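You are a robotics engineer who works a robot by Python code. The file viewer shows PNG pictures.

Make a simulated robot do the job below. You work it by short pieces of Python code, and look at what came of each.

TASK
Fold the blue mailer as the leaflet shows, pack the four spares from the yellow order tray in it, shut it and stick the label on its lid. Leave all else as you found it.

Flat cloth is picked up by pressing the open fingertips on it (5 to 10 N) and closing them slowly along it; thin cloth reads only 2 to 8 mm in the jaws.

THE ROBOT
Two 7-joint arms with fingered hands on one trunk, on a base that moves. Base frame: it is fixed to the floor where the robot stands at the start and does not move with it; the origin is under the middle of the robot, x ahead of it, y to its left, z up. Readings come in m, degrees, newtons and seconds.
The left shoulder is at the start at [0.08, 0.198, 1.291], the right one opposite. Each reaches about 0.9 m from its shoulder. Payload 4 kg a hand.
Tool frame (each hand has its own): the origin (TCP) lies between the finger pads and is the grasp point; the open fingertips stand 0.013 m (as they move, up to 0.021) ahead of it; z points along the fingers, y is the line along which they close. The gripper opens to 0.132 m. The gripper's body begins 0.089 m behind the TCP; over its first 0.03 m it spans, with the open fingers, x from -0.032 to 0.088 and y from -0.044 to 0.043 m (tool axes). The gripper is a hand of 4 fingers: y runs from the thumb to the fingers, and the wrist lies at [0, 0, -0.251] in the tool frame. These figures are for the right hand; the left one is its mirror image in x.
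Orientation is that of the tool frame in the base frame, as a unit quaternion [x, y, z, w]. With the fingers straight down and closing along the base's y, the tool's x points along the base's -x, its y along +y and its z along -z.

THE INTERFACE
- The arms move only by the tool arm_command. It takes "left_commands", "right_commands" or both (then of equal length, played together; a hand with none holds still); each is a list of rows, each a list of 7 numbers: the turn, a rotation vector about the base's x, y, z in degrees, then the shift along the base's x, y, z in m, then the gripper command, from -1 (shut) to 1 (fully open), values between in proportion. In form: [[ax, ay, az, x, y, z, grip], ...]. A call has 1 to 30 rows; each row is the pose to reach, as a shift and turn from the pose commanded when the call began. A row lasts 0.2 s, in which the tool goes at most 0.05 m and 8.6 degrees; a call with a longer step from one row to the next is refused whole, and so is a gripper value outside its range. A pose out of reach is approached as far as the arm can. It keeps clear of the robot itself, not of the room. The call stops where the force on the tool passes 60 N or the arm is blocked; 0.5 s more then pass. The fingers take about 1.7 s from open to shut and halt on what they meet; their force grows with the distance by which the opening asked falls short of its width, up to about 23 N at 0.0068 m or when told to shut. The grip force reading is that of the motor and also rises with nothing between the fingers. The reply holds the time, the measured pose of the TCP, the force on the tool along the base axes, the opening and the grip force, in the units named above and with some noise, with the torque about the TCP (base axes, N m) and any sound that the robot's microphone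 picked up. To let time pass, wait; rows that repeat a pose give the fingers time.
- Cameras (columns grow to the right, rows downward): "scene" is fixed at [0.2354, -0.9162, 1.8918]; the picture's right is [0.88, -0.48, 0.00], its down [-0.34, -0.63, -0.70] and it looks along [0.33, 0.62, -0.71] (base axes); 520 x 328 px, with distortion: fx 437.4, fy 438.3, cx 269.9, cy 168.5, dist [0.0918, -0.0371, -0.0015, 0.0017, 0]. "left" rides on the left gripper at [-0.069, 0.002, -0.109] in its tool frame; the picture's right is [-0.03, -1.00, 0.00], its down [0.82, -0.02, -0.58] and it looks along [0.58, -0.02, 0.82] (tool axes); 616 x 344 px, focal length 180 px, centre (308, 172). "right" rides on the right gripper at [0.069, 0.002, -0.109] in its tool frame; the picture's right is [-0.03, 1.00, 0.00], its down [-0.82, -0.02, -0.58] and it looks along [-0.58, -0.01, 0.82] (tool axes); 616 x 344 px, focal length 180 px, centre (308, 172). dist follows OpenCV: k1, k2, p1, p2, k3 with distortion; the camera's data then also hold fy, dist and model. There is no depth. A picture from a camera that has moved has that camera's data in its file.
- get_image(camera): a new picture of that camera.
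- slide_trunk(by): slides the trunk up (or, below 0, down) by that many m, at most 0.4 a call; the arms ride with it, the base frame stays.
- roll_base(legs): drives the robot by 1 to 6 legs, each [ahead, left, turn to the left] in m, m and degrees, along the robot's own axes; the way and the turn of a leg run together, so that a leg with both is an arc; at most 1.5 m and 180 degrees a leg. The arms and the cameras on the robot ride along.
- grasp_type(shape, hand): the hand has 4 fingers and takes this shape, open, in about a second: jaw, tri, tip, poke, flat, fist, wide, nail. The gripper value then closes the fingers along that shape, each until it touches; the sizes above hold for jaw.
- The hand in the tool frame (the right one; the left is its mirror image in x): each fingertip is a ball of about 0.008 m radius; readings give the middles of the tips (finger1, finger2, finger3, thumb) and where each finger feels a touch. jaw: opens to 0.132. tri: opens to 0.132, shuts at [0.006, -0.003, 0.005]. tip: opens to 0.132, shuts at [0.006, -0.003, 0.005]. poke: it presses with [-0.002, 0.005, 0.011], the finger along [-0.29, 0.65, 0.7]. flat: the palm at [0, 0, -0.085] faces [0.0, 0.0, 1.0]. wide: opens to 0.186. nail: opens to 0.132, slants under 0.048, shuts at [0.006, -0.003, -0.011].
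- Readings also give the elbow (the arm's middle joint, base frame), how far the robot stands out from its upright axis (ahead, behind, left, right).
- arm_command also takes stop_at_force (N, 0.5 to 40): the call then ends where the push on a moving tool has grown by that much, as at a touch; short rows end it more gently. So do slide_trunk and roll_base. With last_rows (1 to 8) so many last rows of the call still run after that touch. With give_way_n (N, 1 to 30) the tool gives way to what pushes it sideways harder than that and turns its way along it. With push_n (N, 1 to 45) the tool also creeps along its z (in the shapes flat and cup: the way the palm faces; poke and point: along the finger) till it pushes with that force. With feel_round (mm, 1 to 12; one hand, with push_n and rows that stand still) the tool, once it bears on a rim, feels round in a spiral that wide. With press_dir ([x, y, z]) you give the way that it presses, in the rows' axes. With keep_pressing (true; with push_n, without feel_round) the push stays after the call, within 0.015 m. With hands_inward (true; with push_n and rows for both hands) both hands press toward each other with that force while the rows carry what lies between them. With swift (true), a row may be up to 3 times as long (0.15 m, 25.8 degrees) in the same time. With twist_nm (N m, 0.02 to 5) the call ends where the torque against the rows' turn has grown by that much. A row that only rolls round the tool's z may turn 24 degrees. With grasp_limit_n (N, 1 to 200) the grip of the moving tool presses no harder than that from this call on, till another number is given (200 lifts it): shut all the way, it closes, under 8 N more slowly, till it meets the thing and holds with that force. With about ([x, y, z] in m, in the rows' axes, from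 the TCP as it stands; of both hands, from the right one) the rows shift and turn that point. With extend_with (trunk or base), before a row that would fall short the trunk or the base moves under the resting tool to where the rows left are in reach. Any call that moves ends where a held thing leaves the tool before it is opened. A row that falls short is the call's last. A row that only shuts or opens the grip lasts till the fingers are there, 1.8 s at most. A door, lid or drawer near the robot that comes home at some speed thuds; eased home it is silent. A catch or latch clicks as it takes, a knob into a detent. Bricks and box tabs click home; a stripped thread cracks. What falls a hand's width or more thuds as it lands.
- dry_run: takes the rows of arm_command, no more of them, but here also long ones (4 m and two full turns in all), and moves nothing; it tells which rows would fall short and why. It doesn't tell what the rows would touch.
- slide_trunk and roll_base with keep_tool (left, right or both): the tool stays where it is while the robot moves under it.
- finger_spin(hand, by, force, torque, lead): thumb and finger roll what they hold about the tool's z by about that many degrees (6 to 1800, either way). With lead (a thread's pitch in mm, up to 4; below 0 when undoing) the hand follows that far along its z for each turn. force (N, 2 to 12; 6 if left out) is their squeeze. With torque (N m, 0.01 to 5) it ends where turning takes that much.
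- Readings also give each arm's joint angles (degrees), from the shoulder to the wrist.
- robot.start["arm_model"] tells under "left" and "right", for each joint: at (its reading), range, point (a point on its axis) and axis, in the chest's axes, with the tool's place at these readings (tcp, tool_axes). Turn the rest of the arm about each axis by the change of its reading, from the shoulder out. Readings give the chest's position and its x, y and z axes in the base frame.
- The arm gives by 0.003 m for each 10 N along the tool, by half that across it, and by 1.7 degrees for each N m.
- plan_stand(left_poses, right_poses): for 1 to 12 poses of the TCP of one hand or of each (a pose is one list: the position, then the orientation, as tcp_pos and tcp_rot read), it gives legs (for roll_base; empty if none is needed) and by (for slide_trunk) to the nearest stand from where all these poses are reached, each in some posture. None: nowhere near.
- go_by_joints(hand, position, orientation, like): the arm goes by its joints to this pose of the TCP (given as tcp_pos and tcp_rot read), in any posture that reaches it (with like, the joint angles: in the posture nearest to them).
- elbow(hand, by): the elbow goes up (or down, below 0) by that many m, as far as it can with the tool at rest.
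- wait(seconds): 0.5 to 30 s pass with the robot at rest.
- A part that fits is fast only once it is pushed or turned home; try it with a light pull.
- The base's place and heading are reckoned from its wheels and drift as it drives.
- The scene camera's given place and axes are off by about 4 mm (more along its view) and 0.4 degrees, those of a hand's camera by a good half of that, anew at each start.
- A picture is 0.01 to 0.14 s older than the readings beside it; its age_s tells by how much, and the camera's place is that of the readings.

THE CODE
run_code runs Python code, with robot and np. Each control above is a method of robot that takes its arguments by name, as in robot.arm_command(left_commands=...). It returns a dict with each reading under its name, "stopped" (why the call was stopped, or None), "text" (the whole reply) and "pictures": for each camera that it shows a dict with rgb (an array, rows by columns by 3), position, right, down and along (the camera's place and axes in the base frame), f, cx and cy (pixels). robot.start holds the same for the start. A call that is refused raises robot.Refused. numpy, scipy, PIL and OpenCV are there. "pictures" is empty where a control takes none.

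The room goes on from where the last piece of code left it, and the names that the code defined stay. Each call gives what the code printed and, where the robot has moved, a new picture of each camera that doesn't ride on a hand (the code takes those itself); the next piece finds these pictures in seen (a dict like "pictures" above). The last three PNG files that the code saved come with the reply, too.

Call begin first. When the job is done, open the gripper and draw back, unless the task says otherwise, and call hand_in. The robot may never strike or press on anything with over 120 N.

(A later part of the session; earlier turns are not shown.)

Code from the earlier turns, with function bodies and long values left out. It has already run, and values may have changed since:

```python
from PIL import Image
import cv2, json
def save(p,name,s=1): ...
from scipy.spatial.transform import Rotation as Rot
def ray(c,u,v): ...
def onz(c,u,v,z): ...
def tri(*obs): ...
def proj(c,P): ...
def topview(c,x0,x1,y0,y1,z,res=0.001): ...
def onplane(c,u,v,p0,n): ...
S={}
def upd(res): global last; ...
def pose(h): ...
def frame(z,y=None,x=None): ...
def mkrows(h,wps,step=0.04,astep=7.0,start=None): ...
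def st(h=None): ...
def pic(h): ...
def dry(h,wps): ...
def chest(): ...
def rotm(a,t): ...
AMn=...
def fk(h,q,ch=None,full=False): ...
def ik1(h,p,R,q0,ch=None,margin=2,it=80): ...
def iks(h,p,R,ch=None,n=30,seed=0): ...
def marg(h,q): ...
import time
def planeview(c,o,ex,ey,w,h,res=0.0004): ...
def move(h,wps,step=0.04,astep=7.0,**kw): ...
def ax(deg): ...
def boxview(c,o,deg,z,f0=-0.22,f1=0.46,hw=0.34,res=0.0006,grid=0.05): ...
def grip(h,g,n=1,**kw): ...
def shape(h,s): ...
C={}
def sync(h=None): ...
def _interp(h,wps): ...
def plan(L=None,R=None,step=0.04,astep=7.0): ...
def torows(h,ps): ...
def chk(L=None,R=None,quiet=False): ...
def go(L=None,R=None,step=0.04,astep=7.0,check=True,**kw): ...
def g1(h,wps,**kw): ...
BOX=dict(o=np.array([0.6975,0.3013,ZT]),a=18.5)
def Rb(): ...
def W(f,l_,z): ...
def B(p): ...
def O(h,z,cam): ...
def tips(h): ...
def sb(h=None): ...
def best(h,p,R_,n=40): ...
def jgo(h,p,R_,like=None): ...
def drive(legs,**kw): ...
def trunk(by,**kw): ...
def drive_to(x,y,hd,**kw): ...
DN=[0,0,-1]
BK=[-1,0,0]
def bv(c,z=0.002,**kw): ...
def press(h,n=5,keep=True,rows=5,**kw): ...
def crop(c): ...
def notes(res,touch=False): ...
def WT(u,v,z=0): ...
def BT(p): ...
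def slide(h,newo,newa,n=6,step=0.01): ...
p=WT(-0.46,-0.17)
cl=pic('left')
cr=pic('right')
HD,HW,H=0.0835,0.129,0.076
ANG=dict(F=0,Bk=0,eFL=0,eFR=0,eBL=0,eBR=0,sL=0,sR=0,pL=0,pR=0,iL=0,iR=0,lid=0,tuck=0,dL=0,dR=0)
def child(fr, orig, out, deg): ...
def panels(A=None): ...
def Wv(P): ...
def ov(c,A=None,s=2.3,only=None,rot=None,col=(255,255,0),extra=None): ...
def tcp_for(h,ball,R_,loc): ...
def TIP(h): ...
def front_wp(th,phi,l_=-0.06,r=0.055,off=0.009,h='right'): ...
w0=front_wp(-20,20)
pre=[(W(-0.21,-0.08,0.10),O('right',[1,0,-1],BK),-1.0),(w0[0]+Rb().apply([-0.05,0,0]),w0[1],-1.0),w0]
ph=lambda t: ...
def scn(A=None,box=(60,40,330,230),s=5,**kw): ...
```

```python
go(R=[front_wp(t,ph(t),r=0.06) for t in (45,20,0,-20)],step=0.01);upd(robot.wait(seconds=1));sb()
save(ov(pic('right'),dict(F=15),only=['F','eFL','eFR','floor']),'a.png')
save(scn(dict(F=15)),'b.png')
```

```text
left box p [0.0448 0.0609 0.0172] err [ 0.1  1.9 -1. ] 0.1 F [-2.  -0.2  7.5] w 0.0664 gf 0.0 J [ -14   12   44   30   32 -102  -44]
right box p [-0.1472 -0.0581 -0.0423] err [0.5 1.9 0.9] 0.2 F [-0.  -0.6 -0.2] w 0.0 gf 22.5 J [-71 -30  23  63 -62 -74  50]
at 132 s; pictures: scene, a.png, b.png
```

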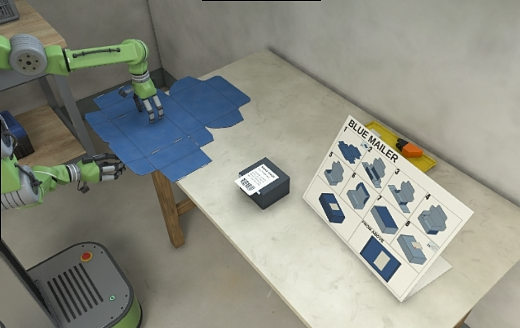

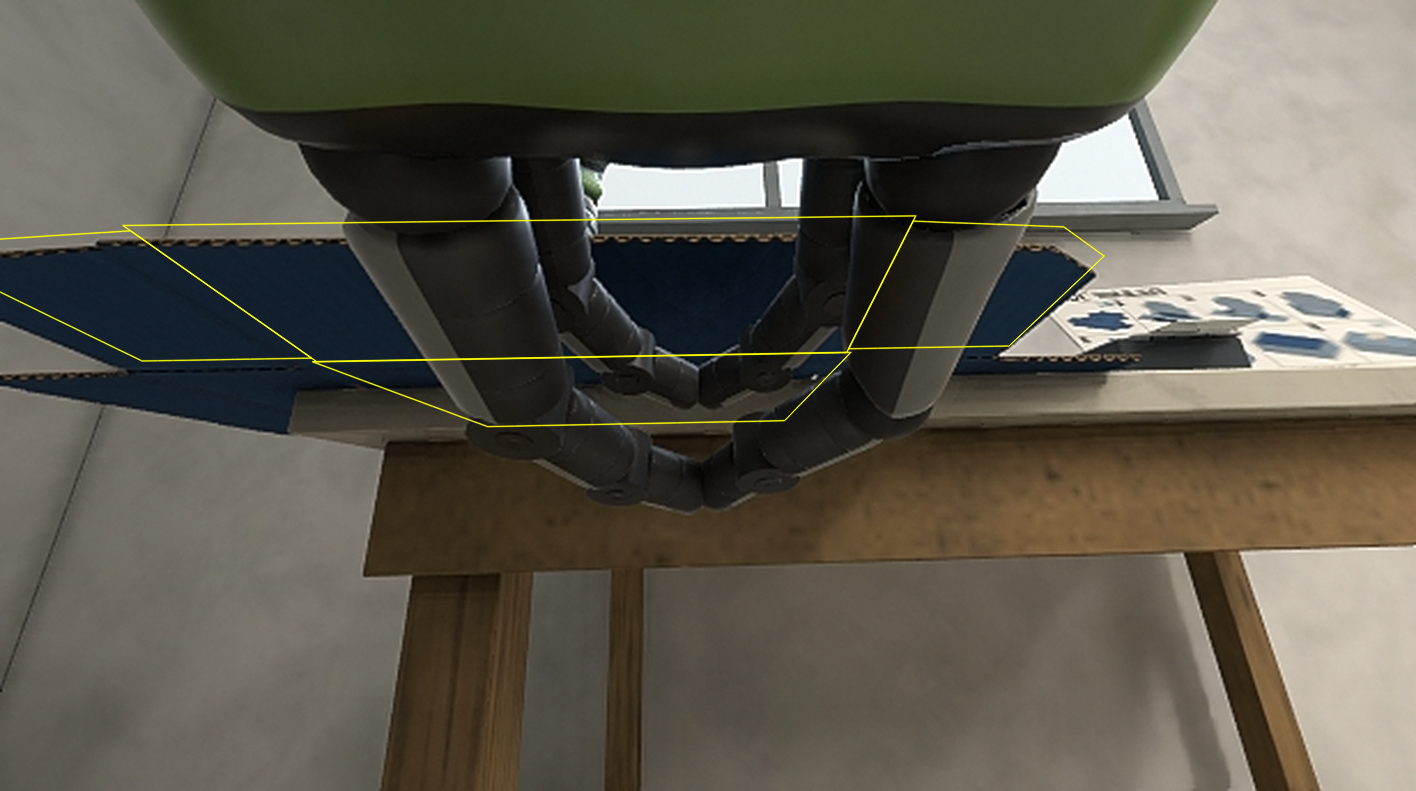

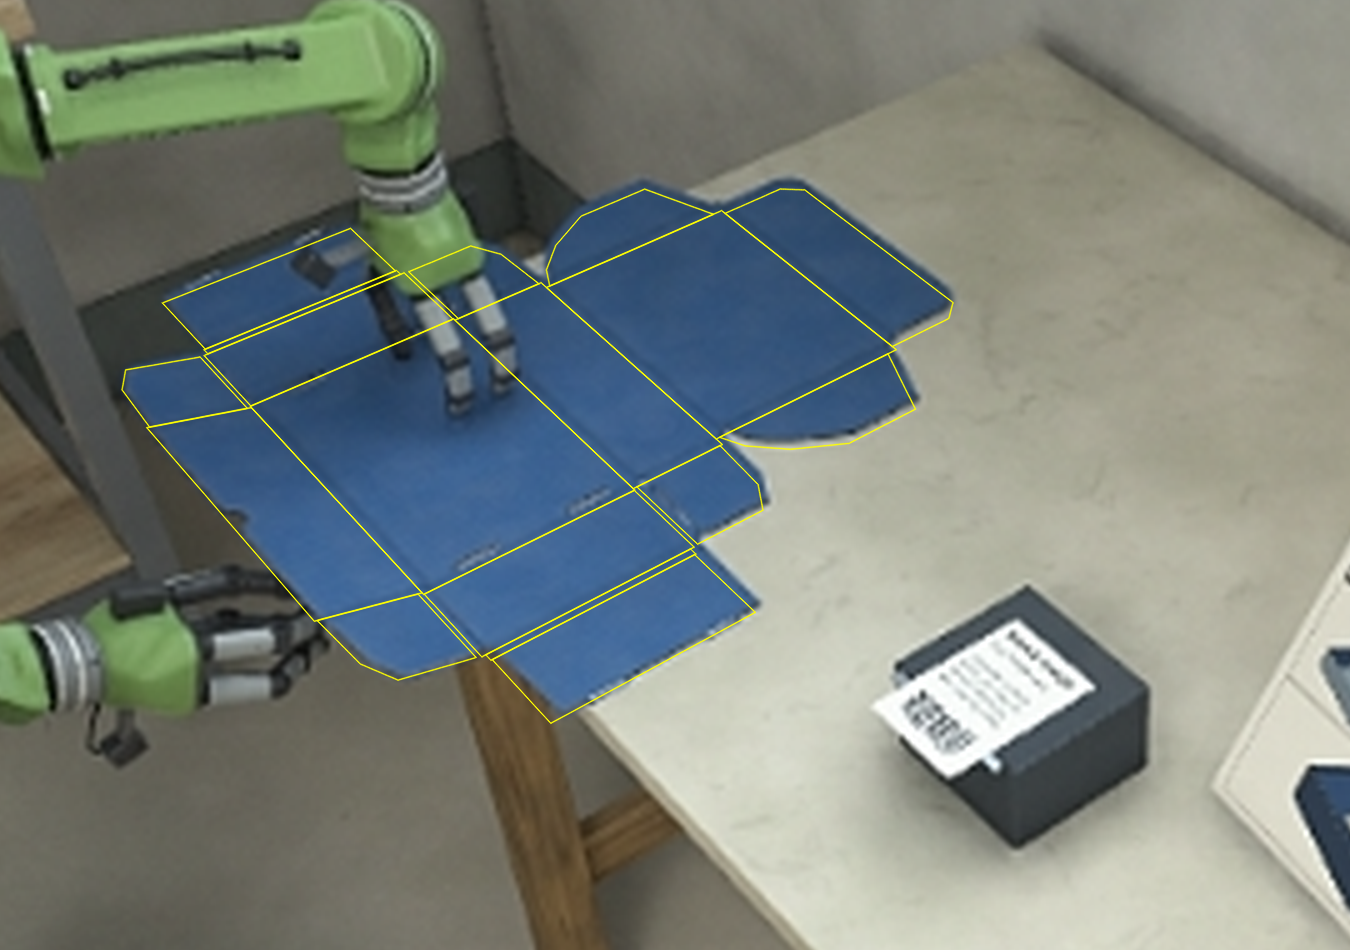

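```python
def hold(h,f,l_,n=15,R_=None,g=None,lift=0.03,z0=0.030):
    p=B(C[h][0])
    g1(h,[(W(p[0],p[1],max(p[2],lift)),),(W(f,l_,max(lift,z0)),R_,g),(W(f,l_,z0),)])
    g1(h,[(W(f,l_,0.006),)],step=0.003,stop_at_force=3,check=False);press(h,n,rows=6)
sync('left');hold('left',-0.015,0.06)
ph=lambda t:np.interp(t,[0,20,100,140],[15,15,45,65])
go(R=[front_wp(-10,ph(0))])
for ts in ((0,15,30),(45,60),(80,100)):
    go(R=[front_wp(t,ph(t)) for t in ts],step=0.008,astep=4);upd(robot.wait(seconds=1));notes(last,True);sb();print(Rb().inv().apply(S.get('right_mean force')))
save(ov(pic('right'),dict(F=100),only=['F','eFL','eFR','floor']),'a.png')
save(scn(dict(F=100)),'b.png')
```

```text
>> stopped in row 6 (left hand): the force on the tool changed by as much as was asked; the commanded pose now lies on the row's line, as far along as the tool got
  >> left_touch: [[-0.0202, 0.0418, 0.0134], [0.0161, 0.0417, 0.0138], [0.0164, -0.0421, 0.0141], -]
left box p [-0.0157  0.0577  0.0172] err [ 0.4 -0.3  0. ] 0.3 F [-3.4  2.  14.7] w 0.0659 gf 0.1 J [ -16   -6   56   39   34 -106  -40]
right box p [-0.1462 -0.057   0.0055] err [-0.1  3.   0.2] 0.4 F [-0.4 -1.8 -5.1] w 0.0 gf 22.6 J [-71 -37  28  73 -59 -76  43]
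[-0.2802 -1.3513 -5.41  ]
  >> left_touch: [[-0.021, 0.0439, 0.0147], -, [0.016, -0.0412, 0.014], -]
left box p [-0.0135  0.0565  0.0178] err [ 2.5 -1.5  0.6] 0.4 F [ 1.5 -1.8 15.6] w 0.0666 gf 0.1 J [ -16   -6   56   38   34 -106  -40]
right box p [-0.1317 -0.0614  0.0313] err [ 0.4 -1.4  0.3] 0.4 F [-2.8 -0.4 -4.6] w 0.0 gf 22.7 J [-60 -46  38  83 -46 -67  17]
[-3.1103 -0.6124 -5.06  ]
  >> left_touch: [[-0.0217, 0.042, 0.0141], -, [0.0152, -0.0428, 0.0139], -]
left box p [-0.0127  0.0562  0.0171] err [ 3.3 -1.8 -0.1] 0.4 F [ 3.8 -1.4 15.2] w 0.0664 gf 0.1 J [ -16   -6   56   38   34 -106  -40]
right box p [-0.1009 -0.0571  0.0513] err [-1.8  2.9  3.8] 0.2 F [-3.5 -0.8  0.3] w 0.0 gf 22.9 J [-44 -48  50  85 -18 -66 -16]
[-4.4301 -0.9402  0.11  ]
at 145 s; pictures: scene, a.png, b.png
```

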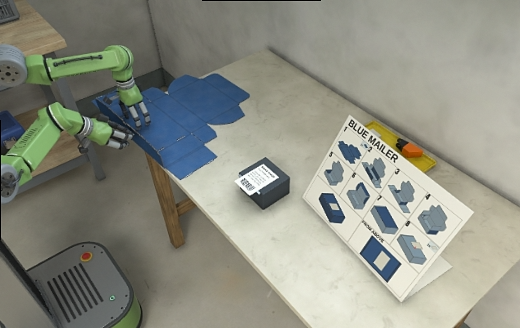

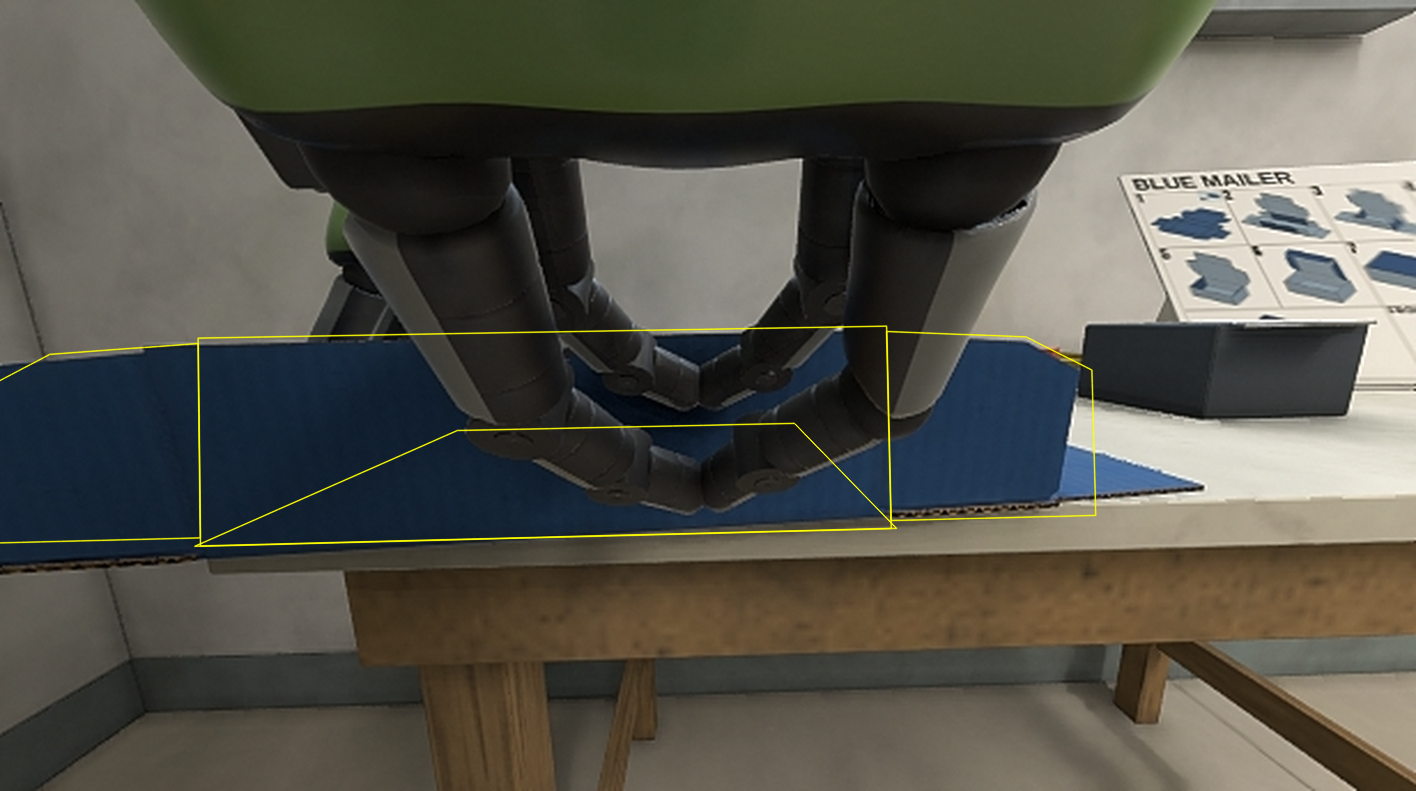

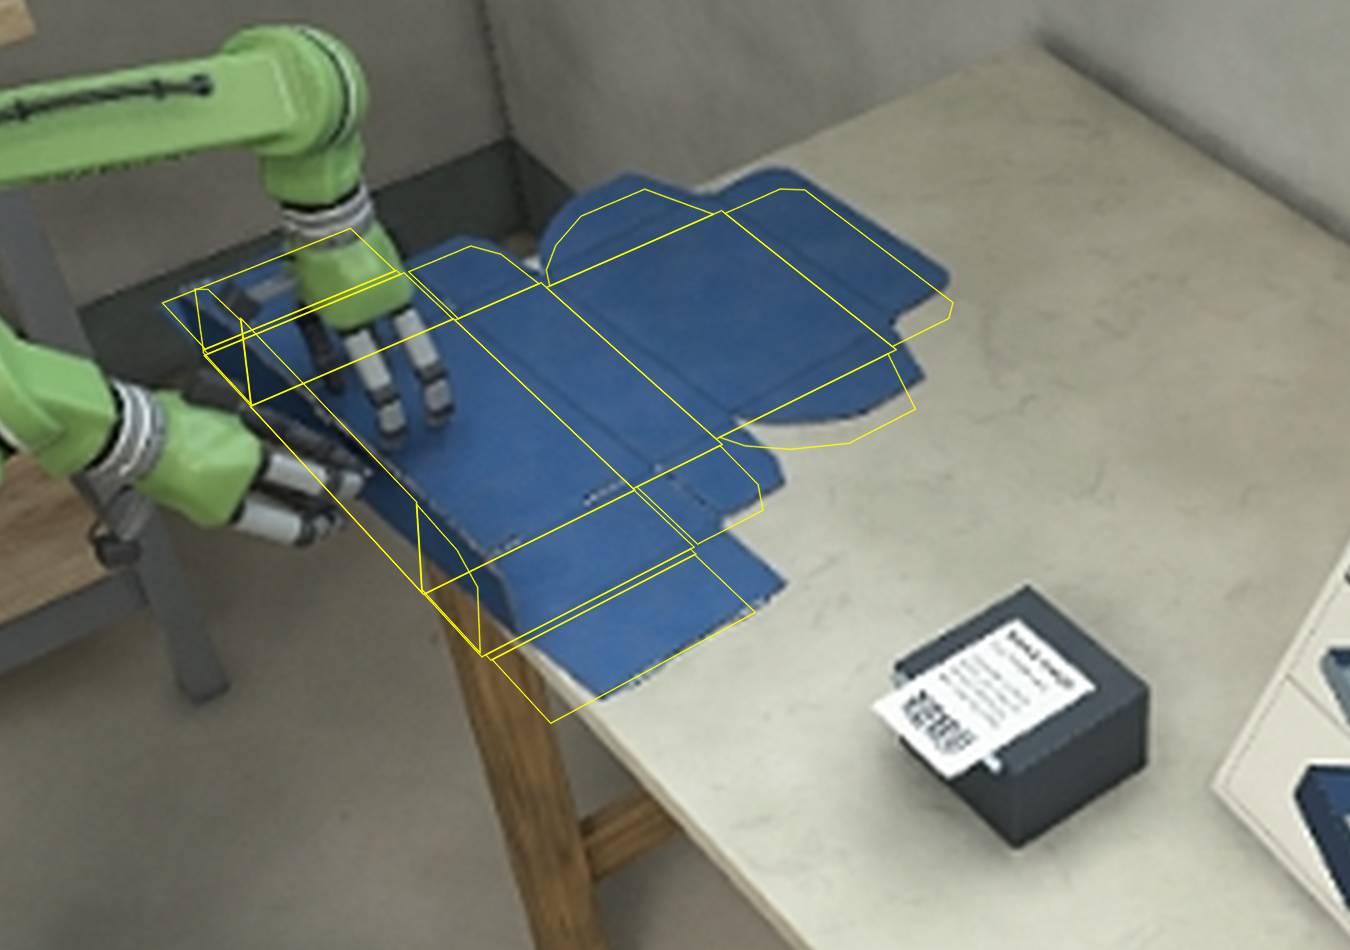

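```python
go(R=[front_wp(70,40),(W(-0.18,-0.1,0.09),),(W(-0.13,-0.16,0.17),O('right',[0.25,0,-1],BK),1.0)],step=0.02);upd(robot.wait(seconds=1));sb()
from scipy.optimize import minimize
def masks(c):
    im=c['rgb'].astype(int);r_,g_,b_=im[...,0],im[...,1],im[...,2]
    blue=(b_-r_>0.30*b_+3)&(b_>g_)&(b_>22)
    mx=im.max(2)
    bg=(~blue)&(r_>=b_-2)&(mx>85)&(g_-r_<14)
    return blue,bg
def sil(c,A,o,a,s=2,only=None):
    m=np.zeros((c['rgb'].shape[0]*s,c['rgb'].shape[1]*s),np.uint8);Rm=Rot.from_euler('z',a,degrees=True).as_matrix()
    for n,(fr,pl) in panels(A).items():
        w=o+pl@Rm.T;d=(w-c['position'])@c['along']-0.02
        if (d<0).all(): continue
        if (d<0).any():
            out=[]
            for i in range(len(w)):
                j=(i+1)%len(w)
                if d[i]>=0: out.append(w[i])
                if d[i]*d[j]<0: out.append(w[i]+(w[j]-w[i])*d[i]/(d[i]-d[j]))
            w=np.array(out)
        uv=np.clip((proj(c,w)+0.5)*s-0.5,-2e4,2e4)
        cv2.fillPoly(m,[np.round(uv*16).astype(np.int32)],255,cv2.LINE_AA,4)
    return cv2.resize(m,c['rgb'].shape[1::-1],interpolation=cv2.INTER_AREA)/255.
def fit(cams,free=(),posefree=True,apply=True,A0=None):
    A0=dict(ANG,**(A0 or {}));Ms=[]
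    for c in cams:
        bl,bg=masks(c);near=cv2.dilate((sil(c,A0,BOX['o'],BOX['a'])>0).astype(np.uint8),np.ones((41,41)))>0
        Ms.append((bl&near,bg))
    def un(x):
        A=dict(A0)
        for i,k in enumerate(free): A[k]=A0[k]+x[3+i]*3
        if posefree: return A,W(x[0]*0.002,x[1]*0.002,0),BOX['a']+x[2]*0.7
        return A,BOX['o'],BOX['a']
    def cost(x):
        A,o,a=un(x);t=0
        for c,(bl,bg) in zip(cams,Ms):
            m=sil(c,A,o,a);t+=(1-m)[bl].sum()+m[bg].sum()
        return t
    x=np.zeros(3+len(free));fx=cost(x);f0=fx
    for stp in (4,2,1,0.5,0.25):
        for it in range(8):
            imp=False
            for i in range(0 if posefree else 3,len(x)):
                for sg in (1,-1):
                    y=x.copy();y[i]+=sg*stp;fy=cost(y)
                    if fy<fx-0.5: x,fx,imp=y,fy,True;break
            if not imp:break
    A,o,a=un(x);print('fit',round(f0),'->',round(fx),'shift',B(o)[:2].round(4),'da',round(a-BOX['a'],1),{k:round(A[k],1) for k in free},'table uv',BT(o)[:2].round(3),'a',round(a,1))
    if apply: BOX['o'],BOX['a']=o,a;ANG.update(A)
ANG['F']=70
cr=pic('right');cl=pic('left');cs=pic('scene')
t=time.time();fit([cr,cl],['F']);print(time.time()-t)
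save(ov(cr),'a.png');save(scn(),'b.png')
```

```text
left box p [-0.0124  0.0573  0.0168] err [ 3.6 -0.7 -0.4] 0.4 F [ 3.5 -0.1 15.1] w 0.0663 gf 0.1 J [ -16   -6   57   39   34 -107  -39]
right box p [-0.1296 -0.1577  0.1724] err [0.4 2.3 2.4] 0.4 F [0.3 1.5 0.2] w 0.131 gf 0.0 J [ -13  -60   84   88   38 -122  -37]
fit 9894 -> 5463 shift [0.006 0.006] da 3.5 {'F': np.float64(82.0)} table uv [ 0.064 -0.151] a 14.8
0.48644351959228516
at 149 s; pictures: scene, a.png, b.png
```

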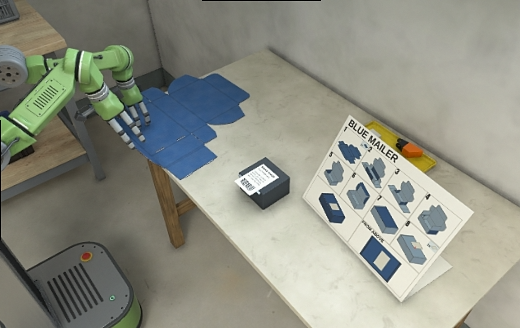

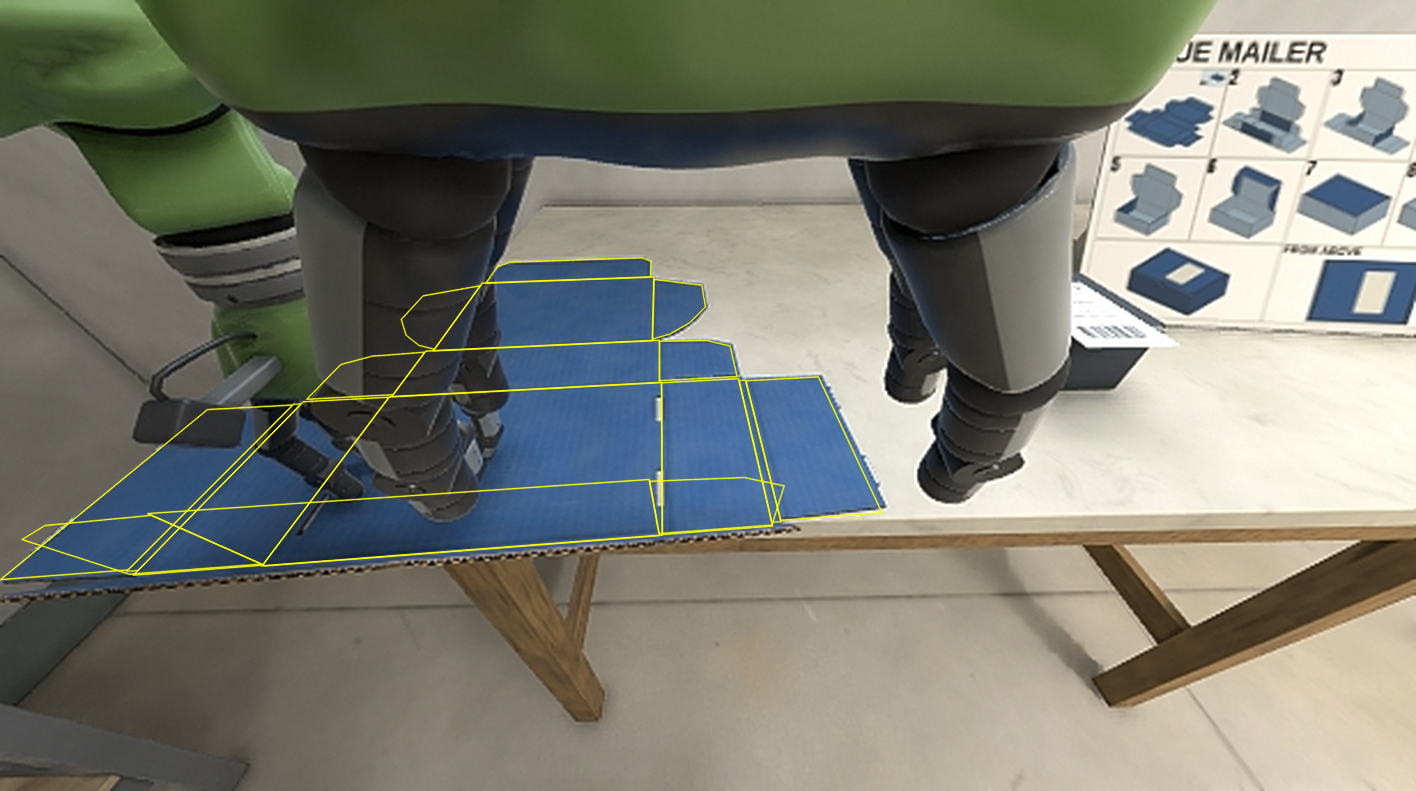

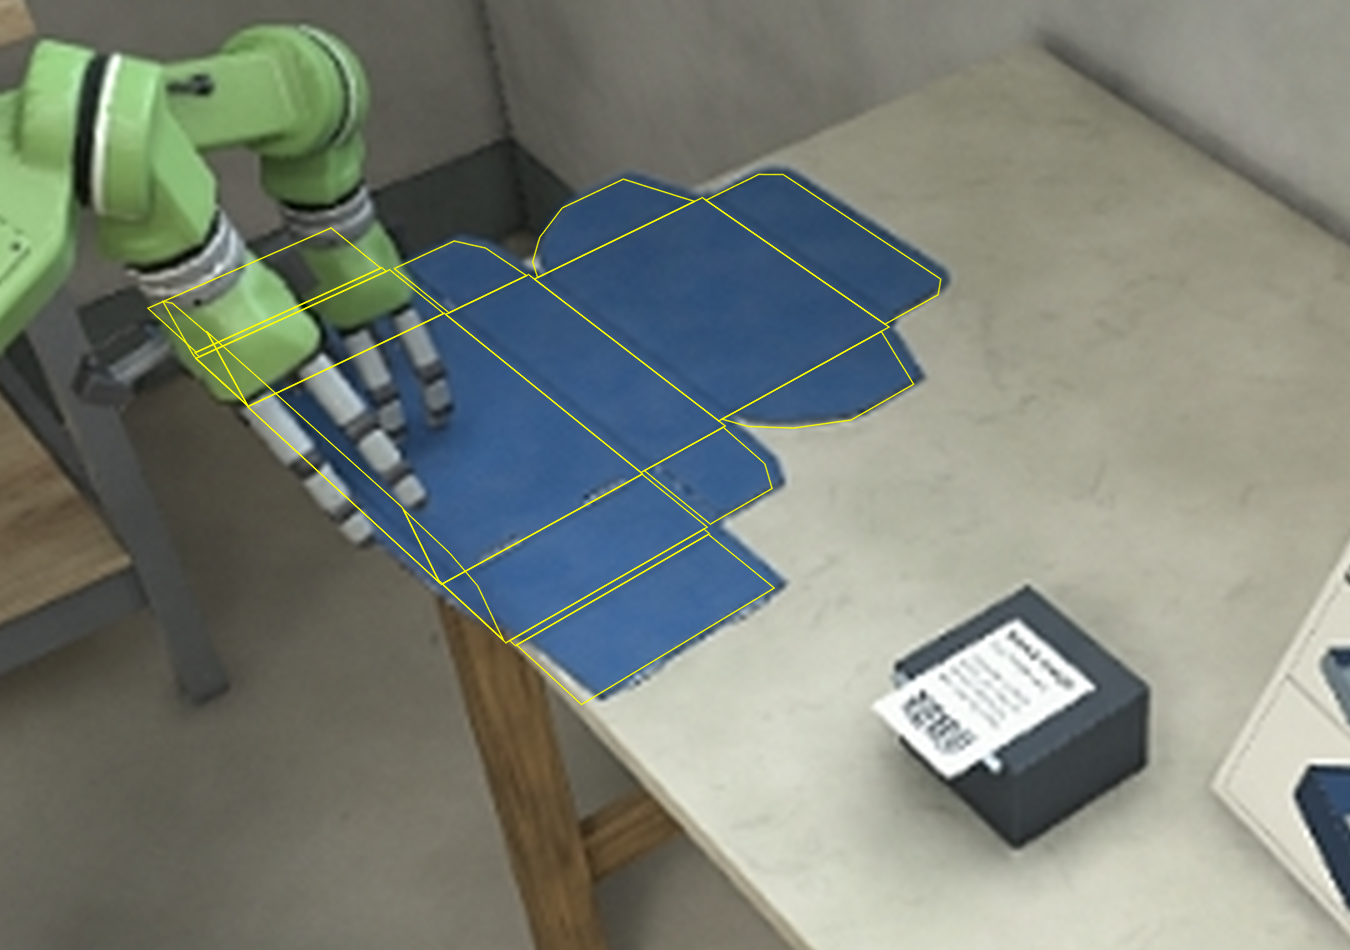

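```python
def unov(c,u,v,s=2.3):
    u=(u+0.5)/s-0.5;v=(v+0.5)/s-0.5
    if c['down'][2]>0 and 'dist' not in c: u,v=c['rgb'].shape[1]-1-u,c['rgb'].shape[0]-1-v
    return u,v
def angle_from(c,u,v,key,panel,edge,rng=(0,180),s=2.3):
    uv=np.array(unov(c,u,v,s));out=[]
    for a in np.arange(rng[0],rng[1],0.5):
        pl=Wv(panels({key:a})[panel][1]);seg=pl[edge[0]]+np.linspace(0,1,200)[:,None]*(pl[edge[1]]-pl[edge[0]])
        out.append((np.linalg.norm(proj(c,seg)-uv,axis=1).min(),a))
    d=np.array([o[0] for o in out]);return [(out[i][1],round(d[i],1)) for i in range(1,len(d)-1) if d[i]<=d[i-1] and d[i]<d[i+1] and d[i]<4]
print(angle_from(cr,600,549,'F','F',(2,3)),angle_from(cr,200,583,'F','F',(2,3)))
```

```text
[(np.float64(56.0), np.float64(0.2))] [(np.float64(55.0), np.float64(0.1))]
at 149 s; pictures: none, as the robot has not moved
```

```python
ANG['F']=55.5
go(R=[(W(-0.17,-0.14,0.12),O('right',[1,0,-1],BK),-1.0)])
sync('left');hold('left',0.035,0.0,n=20,R_=O('left',DN,BK),g=1.0)
ph=lambda t:np.interp(t,[40,100,140],[25,35,52])
fw=lambda t,**k:front_wp(t,ph(t),l_=0.0,r=0.052,off=0.010,**k)
go(R=[(W(-0.18,-0.02,0.05),fw(40)[1]),fw(40)]);
for ts in ((55,70,85,100),(115,128)):
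    go(R=[fw(t) for t in ts],step=0.008,astep=4);upd(robot.wait(seconds=1));notes(last,True);sb();print(Rb().inv().apply(S.get('right_mean force')))
save(scn(dict(F=128)),'b.png')
go(R=[fw(100),fw(70),(W(-0.18,-0.05,0.07),),(W(-0.13,-0.2,0.17),O('right',[0.25,0.1,-1],BK),1.0)],step=0.02);upd(robot.wait(seconds=1))
cr=pic('right');ANG['F']=90;fit([cr]);save(ov(cr),'a.png')
```

```text
>> stopped in row 4 (left hand): the force on the tool changed by as much as was asked; the commanded pose now lies on the row's line, as far along as the tool got
  >> left_touch: [[-0.019, 0.0746, 0.0114], [0.0181, 0.0758, 0.0105], [0.0182, -0.0741, 0.0107], [-0.0192, -0.0772, 0.0108]]
left box p [0.0335 0.0001 0.014 ] err [0.8 0.5 1.4] 0.1 F [-1.1  1.1 18.1] w 0.1311 gf 0.0 J [ -20   16   42   26   31 -100  -36]
right box p [-0.0978  0.0031  0.0443] err [1.  3.1 2.2] 0.5 F [-4.2 -0.1 -0.3] w 0.0001 gf 22.8 J [-55 -35  37  82 -32 -66  -2]
[-3.8455 -1.1664 -0.16  ]
  >> left_touch: [[-0.0192, 0.0757, 0.0109], [0.0178, 0.0747, 0.0105], [0.018, -0.0738, 0.0101], [-0.0187, -0.0771, 0.0106]]
left box p [ 0.0335 -0.0001  0.014 ] err [0.7 0.3 1.4] 0.2 F [-2.2  2.3 19.9] w 0.1312 gf 0.0 J [ -20   16   41   25   31 -100  -36]
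right box p [-0.0757  0.0029  0.0414] err [0.2 2.9 1.9] 0.2 F [-4.9 -1.1  1.5] w 0.0001 gf 23.0 J [-46 -32  43  79 -12 -71 -20]
[-5.1783 -0.8866  1.62  ]
fit 1152 -> 652 shift [ 0.001 -0.005] da 0.7 {} table uv [ 0.066 -0.156] a 15.5
at 170 s; pictures: scene, b.png, a.png
```

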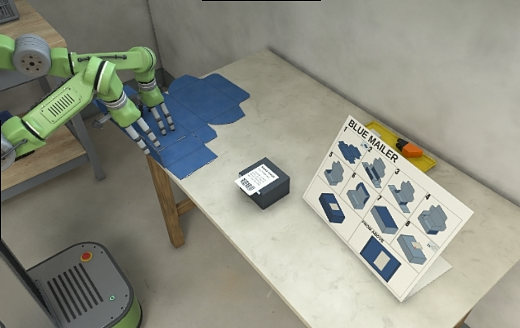

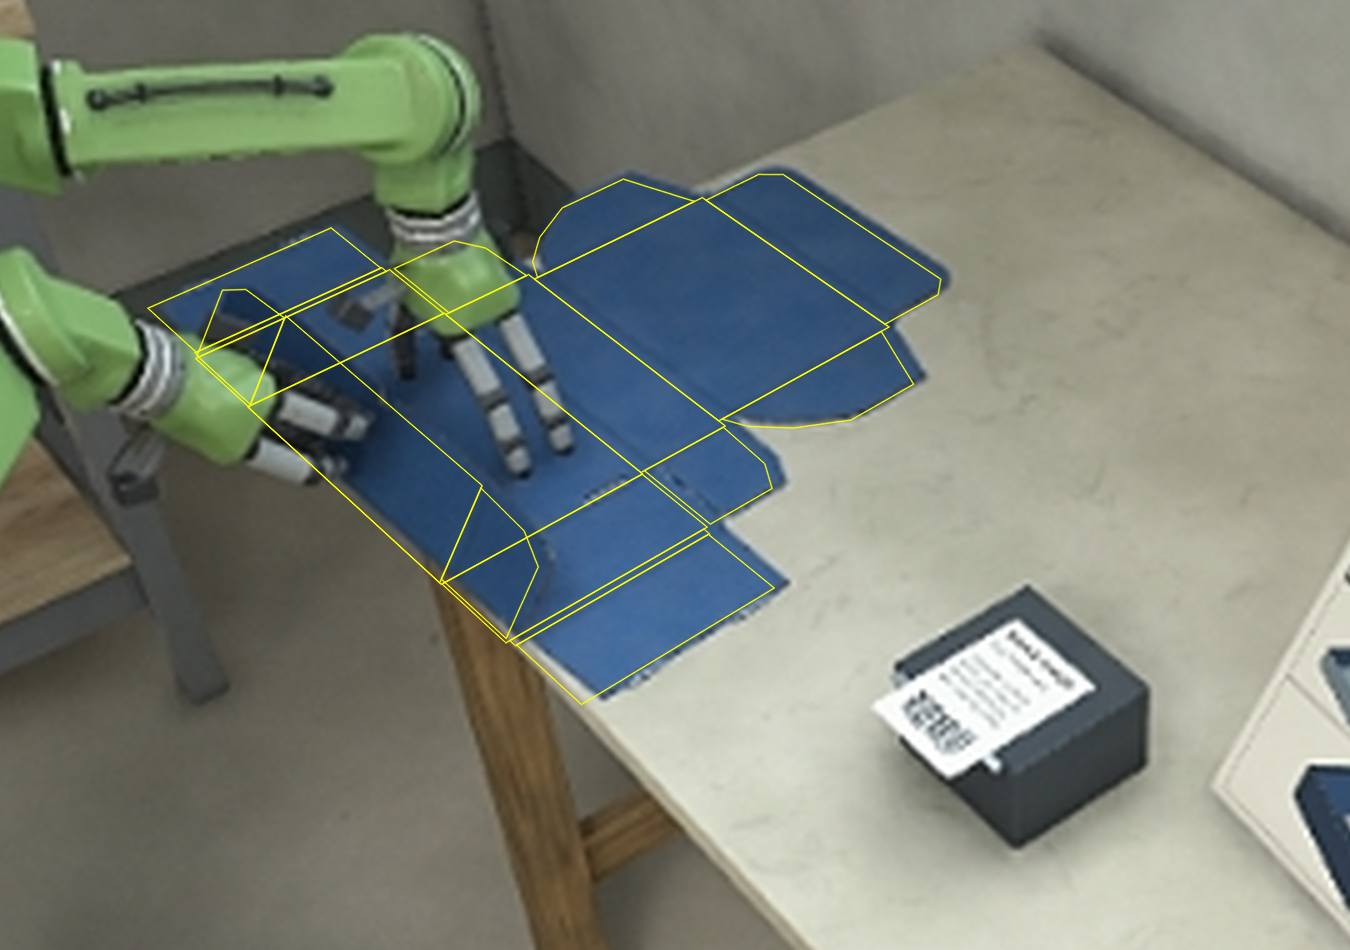

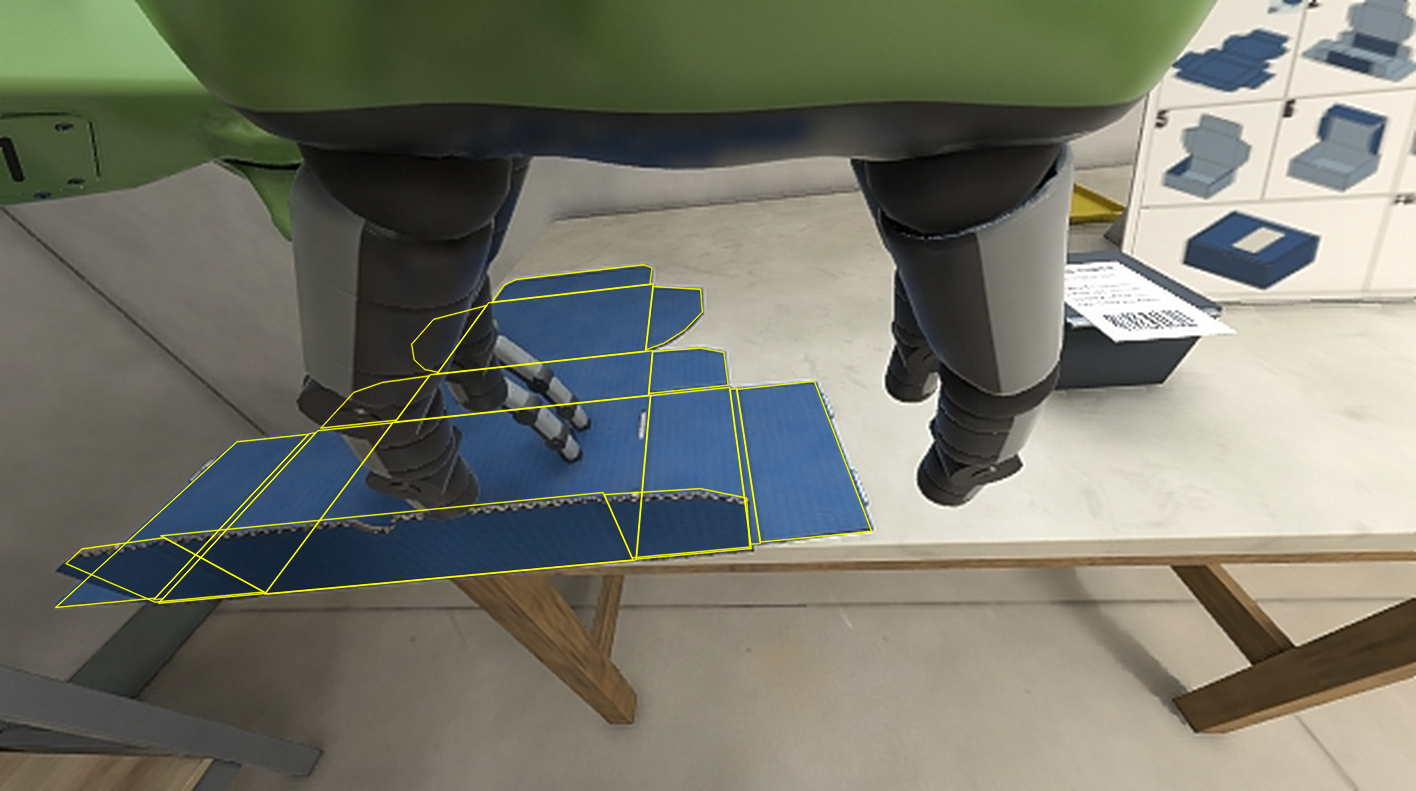

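```python
ANG['F']=87
sync()
go(L=[(W(0.035,0.0,0.05),),(W(0.03,0.02,0.16),),(W(0.0,0.2,0.18),O('left',[0.25,-0.1,-1],BK))])
cl=pic('left');cr=pic('right');fit([cl,cr]);save(ov(cl),'a.png')
def back_wp(th,r,l_,beta=0,extra=0,off=0.010,h='left'):
    t=np.radians(th);n=np.array([np.sin(t),0,-np.cos(t)]);d=np.array([np.cos(t),0,np.sin(t)])
    b=np.array([HD,l_,0.001])+r*d+off*n
    t2=np.radians(th+extra);n2=np.array([np.sin(t2),0,-np.cos(t2)]);be=np.radians(beta)
    s=1 if h=='left' else -1
    R_=O(h,np.array([0,-s,0])*np.cos(be)-n2*np.sin(be),n2)
    return (tcp_for(h,b,R_,TIP(h)),R_,-1.0)
path=[back_wp(-8,0.178,0.21,5,8),back_wp(-8,0.178,0.16,5,8),back_wp(40,0.178,0.16,5,8),back_wp(45,0.14,0.07,8,5),back_wp(85,0.13,0.06,8,5),back_wp(135,0.13,0.03,10,5)]
for q in best('left',*path[0][:2])[:40:3]:
    qs=[q]
    for w in path[1:]:
        q,e_=ik1('left',w[0],w[1],q);qs.append(q)
        if e_>1e-3:qs.append('fail');break
    print([x if isinstance(x,str) else x.round(0).astype(int).tolist() for x in qs][::2],qs[-1])
print(BT(W(0.26,0.147,0)))
```

```text
fit 2643 -> 2132 shift [-0.002   0.0035] da 0.0 {} table uv [ 0.064 -0.153] a 15.5
[0.3115 0.0139 0.    ]
at 173 s; pictures: scene, a.png
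```

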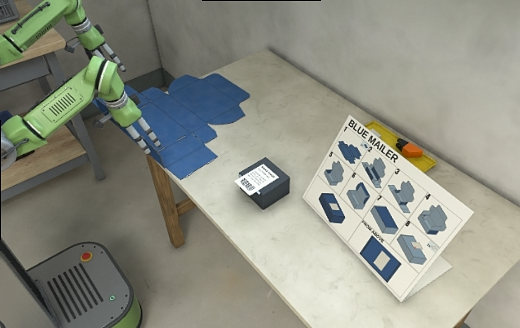

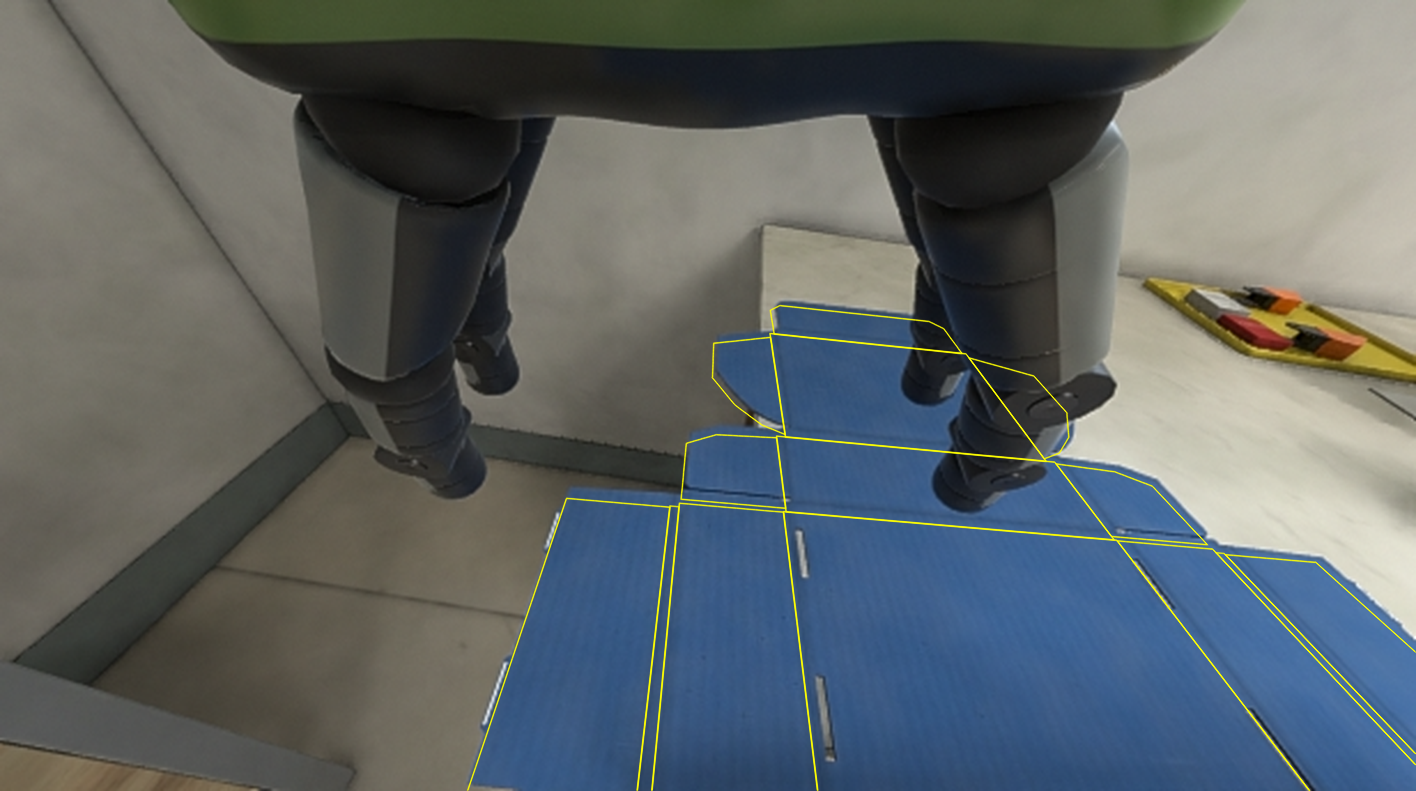

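```python
Z0={}
for h in AMn:
    p,R_,pts,axs=fk(h,[0]*7,(np.zeros(3),np.eye(3)),True);Z0[h]=dict(p=p,R=R_,pts=pts,axs=axs);print(h,pts[1],axs.round(2).tolist())
def zyz(M):
    b=np.arccos(np.clip(M[...,2,2],-1,1));return np.arctan2(M[...,1,2],M[...,0,2]),b,np.arctan2(M[...,2,1],-M[...,2,0])
def wrap(a): return (a+180)%360-180
AS=np.arange(-10,175,2.0)
def aik(h,p,R_,ch):
    """all solutions over forearm angle; returns (n,7) and elbow heights"""
    cp,cR=ch;z0=Z0[h];Rm=cR.T@R_.as_matrix();w=cR.T@(np.array(p)-cp)-Rm[:,2]*0.2513-z0['pts'][1]
    az=np.arctan2(w[1],w[0]);r_=np.hypot(w[0],w[1]);J1=np.degrees(az)*np.sign(z0['axs'][0][2])
    a=np.radians(AS)
    def rp(x,z,t): return x*np.cos(t)-z*np.sin(t),x*np.sin(t)+z*np.cos(t)
    x3,z3=rp(-0.036,-0.3052,a);ex,ez=r_-x3,w[2]-z3
    L1,L2,d2=0.168,np.hypot(0.0359,0.1679),np.arctan2(0.0359,0.1679)
    cc=(ex**2+ez**2-L1**2-L2**2)/(2*L1*L2);ok=np.abs(cc)<=1;k=np.arccos(np.clip(cc,-1,1))
    J2=np.arctan2(ex,-ez)-np.arctan2(L2*np.sin(k),L1+L2*np.cos(k));J3=k-d2;J4=a-J2-J3
    Rf=(Rot.from_euler('z',az)*Rot.from_rotvec(np.outer(-a,[0,1,0]))).as_matrix()
    M=Rf.transpose(0,2,1)@Rm@z0['R'].T
    al,b,ga=zyz(M);c6=(np.cos(b)-0.25)/0.75;ok&=c6>=-1;out=[]
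    for sg in (1,-1):
        J6=sg*np.arccos(np.clip(c6,-1,1));a6,b6,g6=zyz(Rot.from_rotvec(np.outer(J6,z0['axs'][5])).as_matrix())
        J5=wrap(np.degrees(al-a6)*np.sign(z0['axs'][4][2]));J7=wrap(np.degrees(ga-g6)*np.sign(z0['axs'][6][2]))
        q=np.stack([np.full(len(a),J1),np.degrees(J2),np.degrees(J3),np.degrees(J4),J5,np.degrees(J6),J7,cp[2]+z0['pts'][1][2]+ez,cp[2]+z0['pts'][1][2]+ez+rp(-0.036,-0.0977,a)[1]],1)[ok];out.append(q)
    return np.vstack(out)
def score(h,Q,zmin=0.95):
    rg=AMn[h]['rng'];m=np.minimum(Q[:,:7]-rg[:,0],rg[:,1]-Q[:,:7])
    m[:,2]=np.minimum(rg[2,1]-Q[:,2],Q[:,2]+12+3)
    return np.minimum(m.min(1),(Q[:,7:].min(1)-zmin)*500)
def seqscore(h,ps,ch,zmin=0.95,ret=False):
    bestv=-99;bq=None
    Qs=[aik(h,w[0],w[1],ch) for w in ps]
    for sg in (1,-1):
        v=99;qs=[]
        for Q in Qs:
            Q=Q[Q[:,5]*sg>=0]
            if len(Q)==0: v=-99;break
            s=score(h,Q,zmin);i=s.argmax();v=min(v,s[i]);qs.append(Q[i,:7])
        if v>-99 and len(qs)>1:
            dq=np.abs(np.diff(np.array(qs),axis=0))
            if dq[:,[4,6]].max()>170: v=min(v,-5)
        if v>bestv: bestv,bq=v,qs
    return (bestv,bq) if ret else bestv
def stand(u,v,hd,z):
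    p=WT(u,v);return np.array([p[0],p[1],z]),Rot.from_euler('z',hd,degrees=True).as_matrix()
def search(Lp,Rp,us,vs,hds,zs,top=8,zmin=0.95):
    out=[]
    for u in us:
      for v in vs:
        for hd in hds:
          for z in zs:
            ch=stand(u,v,hd,z);a=min([seqscore('left',s_,ch,zmin) for s_ in Lp] or [99])
            if a<0: continue
            b=min([seqscore('right',s_,ch,zmin) for s_ in Rp] or [99]);out.append((round(min(a,b),1),round(a,1),round(b,1),round(u,2),round(v,2),hd,z))
    out.sort(reverse=True)
    for o in out[:top]: print([float(x) for x in o])
    return out
for h in AMn:
    Q=aik(h,*pose(h),chest());i=np.abs(Q[:,:7]-S[h+'_joint angles']).sum(1).argmin();print(Q[i].round(1),S[h+'_joint angles'])
def back_wp(th,r,l_,beta=0,extra=0,gam=0,off=0.010,h='left'):
    t=np.radians(th);n=np.array([np.sin(t),0,-np.cos(t)]);d=np.array([np.cos(t),0,np.sin(t)])
    b=np.array([HD,l_,0.001])+r*d+off*n
    t2=np.radians(th+extra);n2=np.array([np.sin(t2),0,-np.cos(t2)]);d2=np.array([np.cos(t2),0,np.sin(t2)]);be=np.radians(beta);ga=np.radians(gam)
    s=1 if h=='left' else -1
    R_=O(h,(np.array([0,-s,0])*np.cos(ga)+d2*np.sin(ga))*np.cos(be)-n2*np.sin(be),n2)
    return (tcp_for(h,b,R_,TIP(h)),R_,-1.0)
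path=[back_wp(-8,0.165,0.2,0,8,25),back_wp(-8,0.178,0.16,0,8,25),back_wp(20,0.178,0.16,0,8,20),back_wp(40,0.178,0.16,3,8,10),back_wp(45,0.14,0.07,5,5,5),back_wp(85,0.13,0.06,5,5,-10),back_wp(135,0.13,0.04,8,5,-15)]
t=time.time()
_=search([path],[[(W(0,0,0.014),O('right',DN,BK))],[(W(0,-0.245,0.014),O('right',DN,[0,-1,0]))]],[-0.25,-0.3,-0.35],[-0.2,-0.1,0,0.1],[-20,-5,11],[1.2,1.25,1.3,1.35]);print(time.time()-t)
```

```text
left [0.0787 0.1967 0.0003] [[-0.0, -0.0, 1.0], [-0.0, -1.0, -0.0], [-0.0, -1.0, -0.0], [-0.0, -1.0, -0.0], [-0.0, -0.0, 1.0], [-0.0, -0.87, 0.5], [-0.0, -0.0, 1.0]]
right [ 0.0787 -0.1984  0.0001] [[0.0, 0.0, -1.0], [0.0, -1.0, -0.0], [0.0, -1.0, -0.0], [0.0, -1.0, -0.0], [0.0, 0.0, -1.0], [0.0, -0.87, -0.5], [0.0, 0.0, -1.0]]
[   6.6  -31.3   85.    56.3   46.2 -119.3  -49.     1.2    1.2] [6.2, -31.8, 84.9, 57.3, 46.4, -119.7, -48.3]
[   2.   -54.    84.1   81.9   49.3 -122.7  -51.     1.2    1.2] [2.5, -53.6, 82.9, 83.4, 50.1, -123.9, -50.6]
[5.9, 5.9, 31.6, -0.3, 0.0, -20.0, 1.35]
[4.5, 4.5, 29.6, -0.25, 0.0, -5.0, 1.35]
[4.5, 4.5, 29.4, -0.3, 0.1, -20.0, 1.35]
[3.8, 3.8, 29.6, -0.25, 0.1, -5.0, 1.35]
[3.6, 3.6, 31.6, -0.25, 0.1, -20.0, 1.35]
[3.6, 3.6, 31.6, -0.25, 0.0, -20.0, 1.35]
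[0.3, 0.3, 24.2, -0.3, -0.1, -5.0, 1.3]
0.28072428703308105
at 173 s; pictures: none, as the robot has not moved
```

```python
RR=O('right',[0.25,0,-1],[0,-1,0]);pR=W(-0.02,-0.10,0.15)
RL=O('left',[0.2,-0.75,-1],[0.0,1,0]);pL=W(-0.02,0.06,0.13)
go(L=[(W(-0.02,0.14,0.16),O('left',[0.2,-0.4,-1],[-1,1,0])),(pL,RL,1.0)],R=[(W(-0.06,-0.14,0.17),O('right',[0.25,0,-1],[-1,-1,0])),(pR,RR,1.0)]);sb()
ims=[]
def prof():
    c=pic('left');p,R_=pose('right');M=R_.as_matrix()
    im=planeview(c,p+R_.apply([-0.018,-0.09,-0.16]),M[:,1],M[:,2],0.18,0.19,0.0004).copy()
    for y in np.arange(-0.08,0.081,0.02):
        for z in np.arange(-0.14,0.021,0.02): cv2.drawMarker(im,(int(round((y+0.09)/0.0004)),int(round((z+0.16)/0.0004))),(255,0,0) if abs(y)+abs(z)>1e-6 else (0,255,0),cv2.MARKER_CROSS,6,1)
    return im
for g in (1.0,0.0,-0.6,-1.0):
    grip('right',g);print(g,S['right_grip_width'],S['right_fingertips']);ims.append(prof())
for s in ('poke','flat'):
    shape('right',s);ims.append(prof())
shape('right','jaw')
save(np.vstack([np.hstack(ims[:3]),np.hstack(ims[3:])]),'a.png',1.2)
```

```text
left box p [-0.022   0.0612  0.119 ] err [ -2.    1.2 -11. ] 0.7 F [ 0.3 -0.9  0. ] w 0.1313 gf 0.1 J [   4  -26   60   68   71 -110 -144]
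right box p [-0.0209 -0.0999  0.1507] err [-0.9  0.1  0.7] 0.4 F [-0.4 -0.5 -0.1] w 0.1315 gf 0.0 J [ -17  -19   64   69   40 -125 -125]
1.0 0.1315 [[0.0178, 0.0733, 0.0052], [-0.0179, 0.0742, 0.0046], [-0.0184, -0.0744, 0.0048], [0.0192, -0.0745, 0.0049]]
0.0 0.0652 [[0.018, 0.04, 0.005], [-0.0178, 0.0398, 0.0051], [-0.0178, -0.0401, 0.0049], [0.0189, -0.0414, 0.0047]]
-0.6 0.0261 [[0.0176, 0.0185, 0.0052], [-0.018, 0.0193, 0.0048], [-0.0184, -0.0193, 0.0048], [0.0183, -0.0203, 0.0057]]
-1.0 0.0 [[0.0178, 0.0043, 0.0048], [-0.0181, 0.0047, 0.0037], [-0.0176, -0.0048, 0.0038], [0.0192, -0.0057, 0.0054]]
at 186 s; pictures: scene, a.png
```

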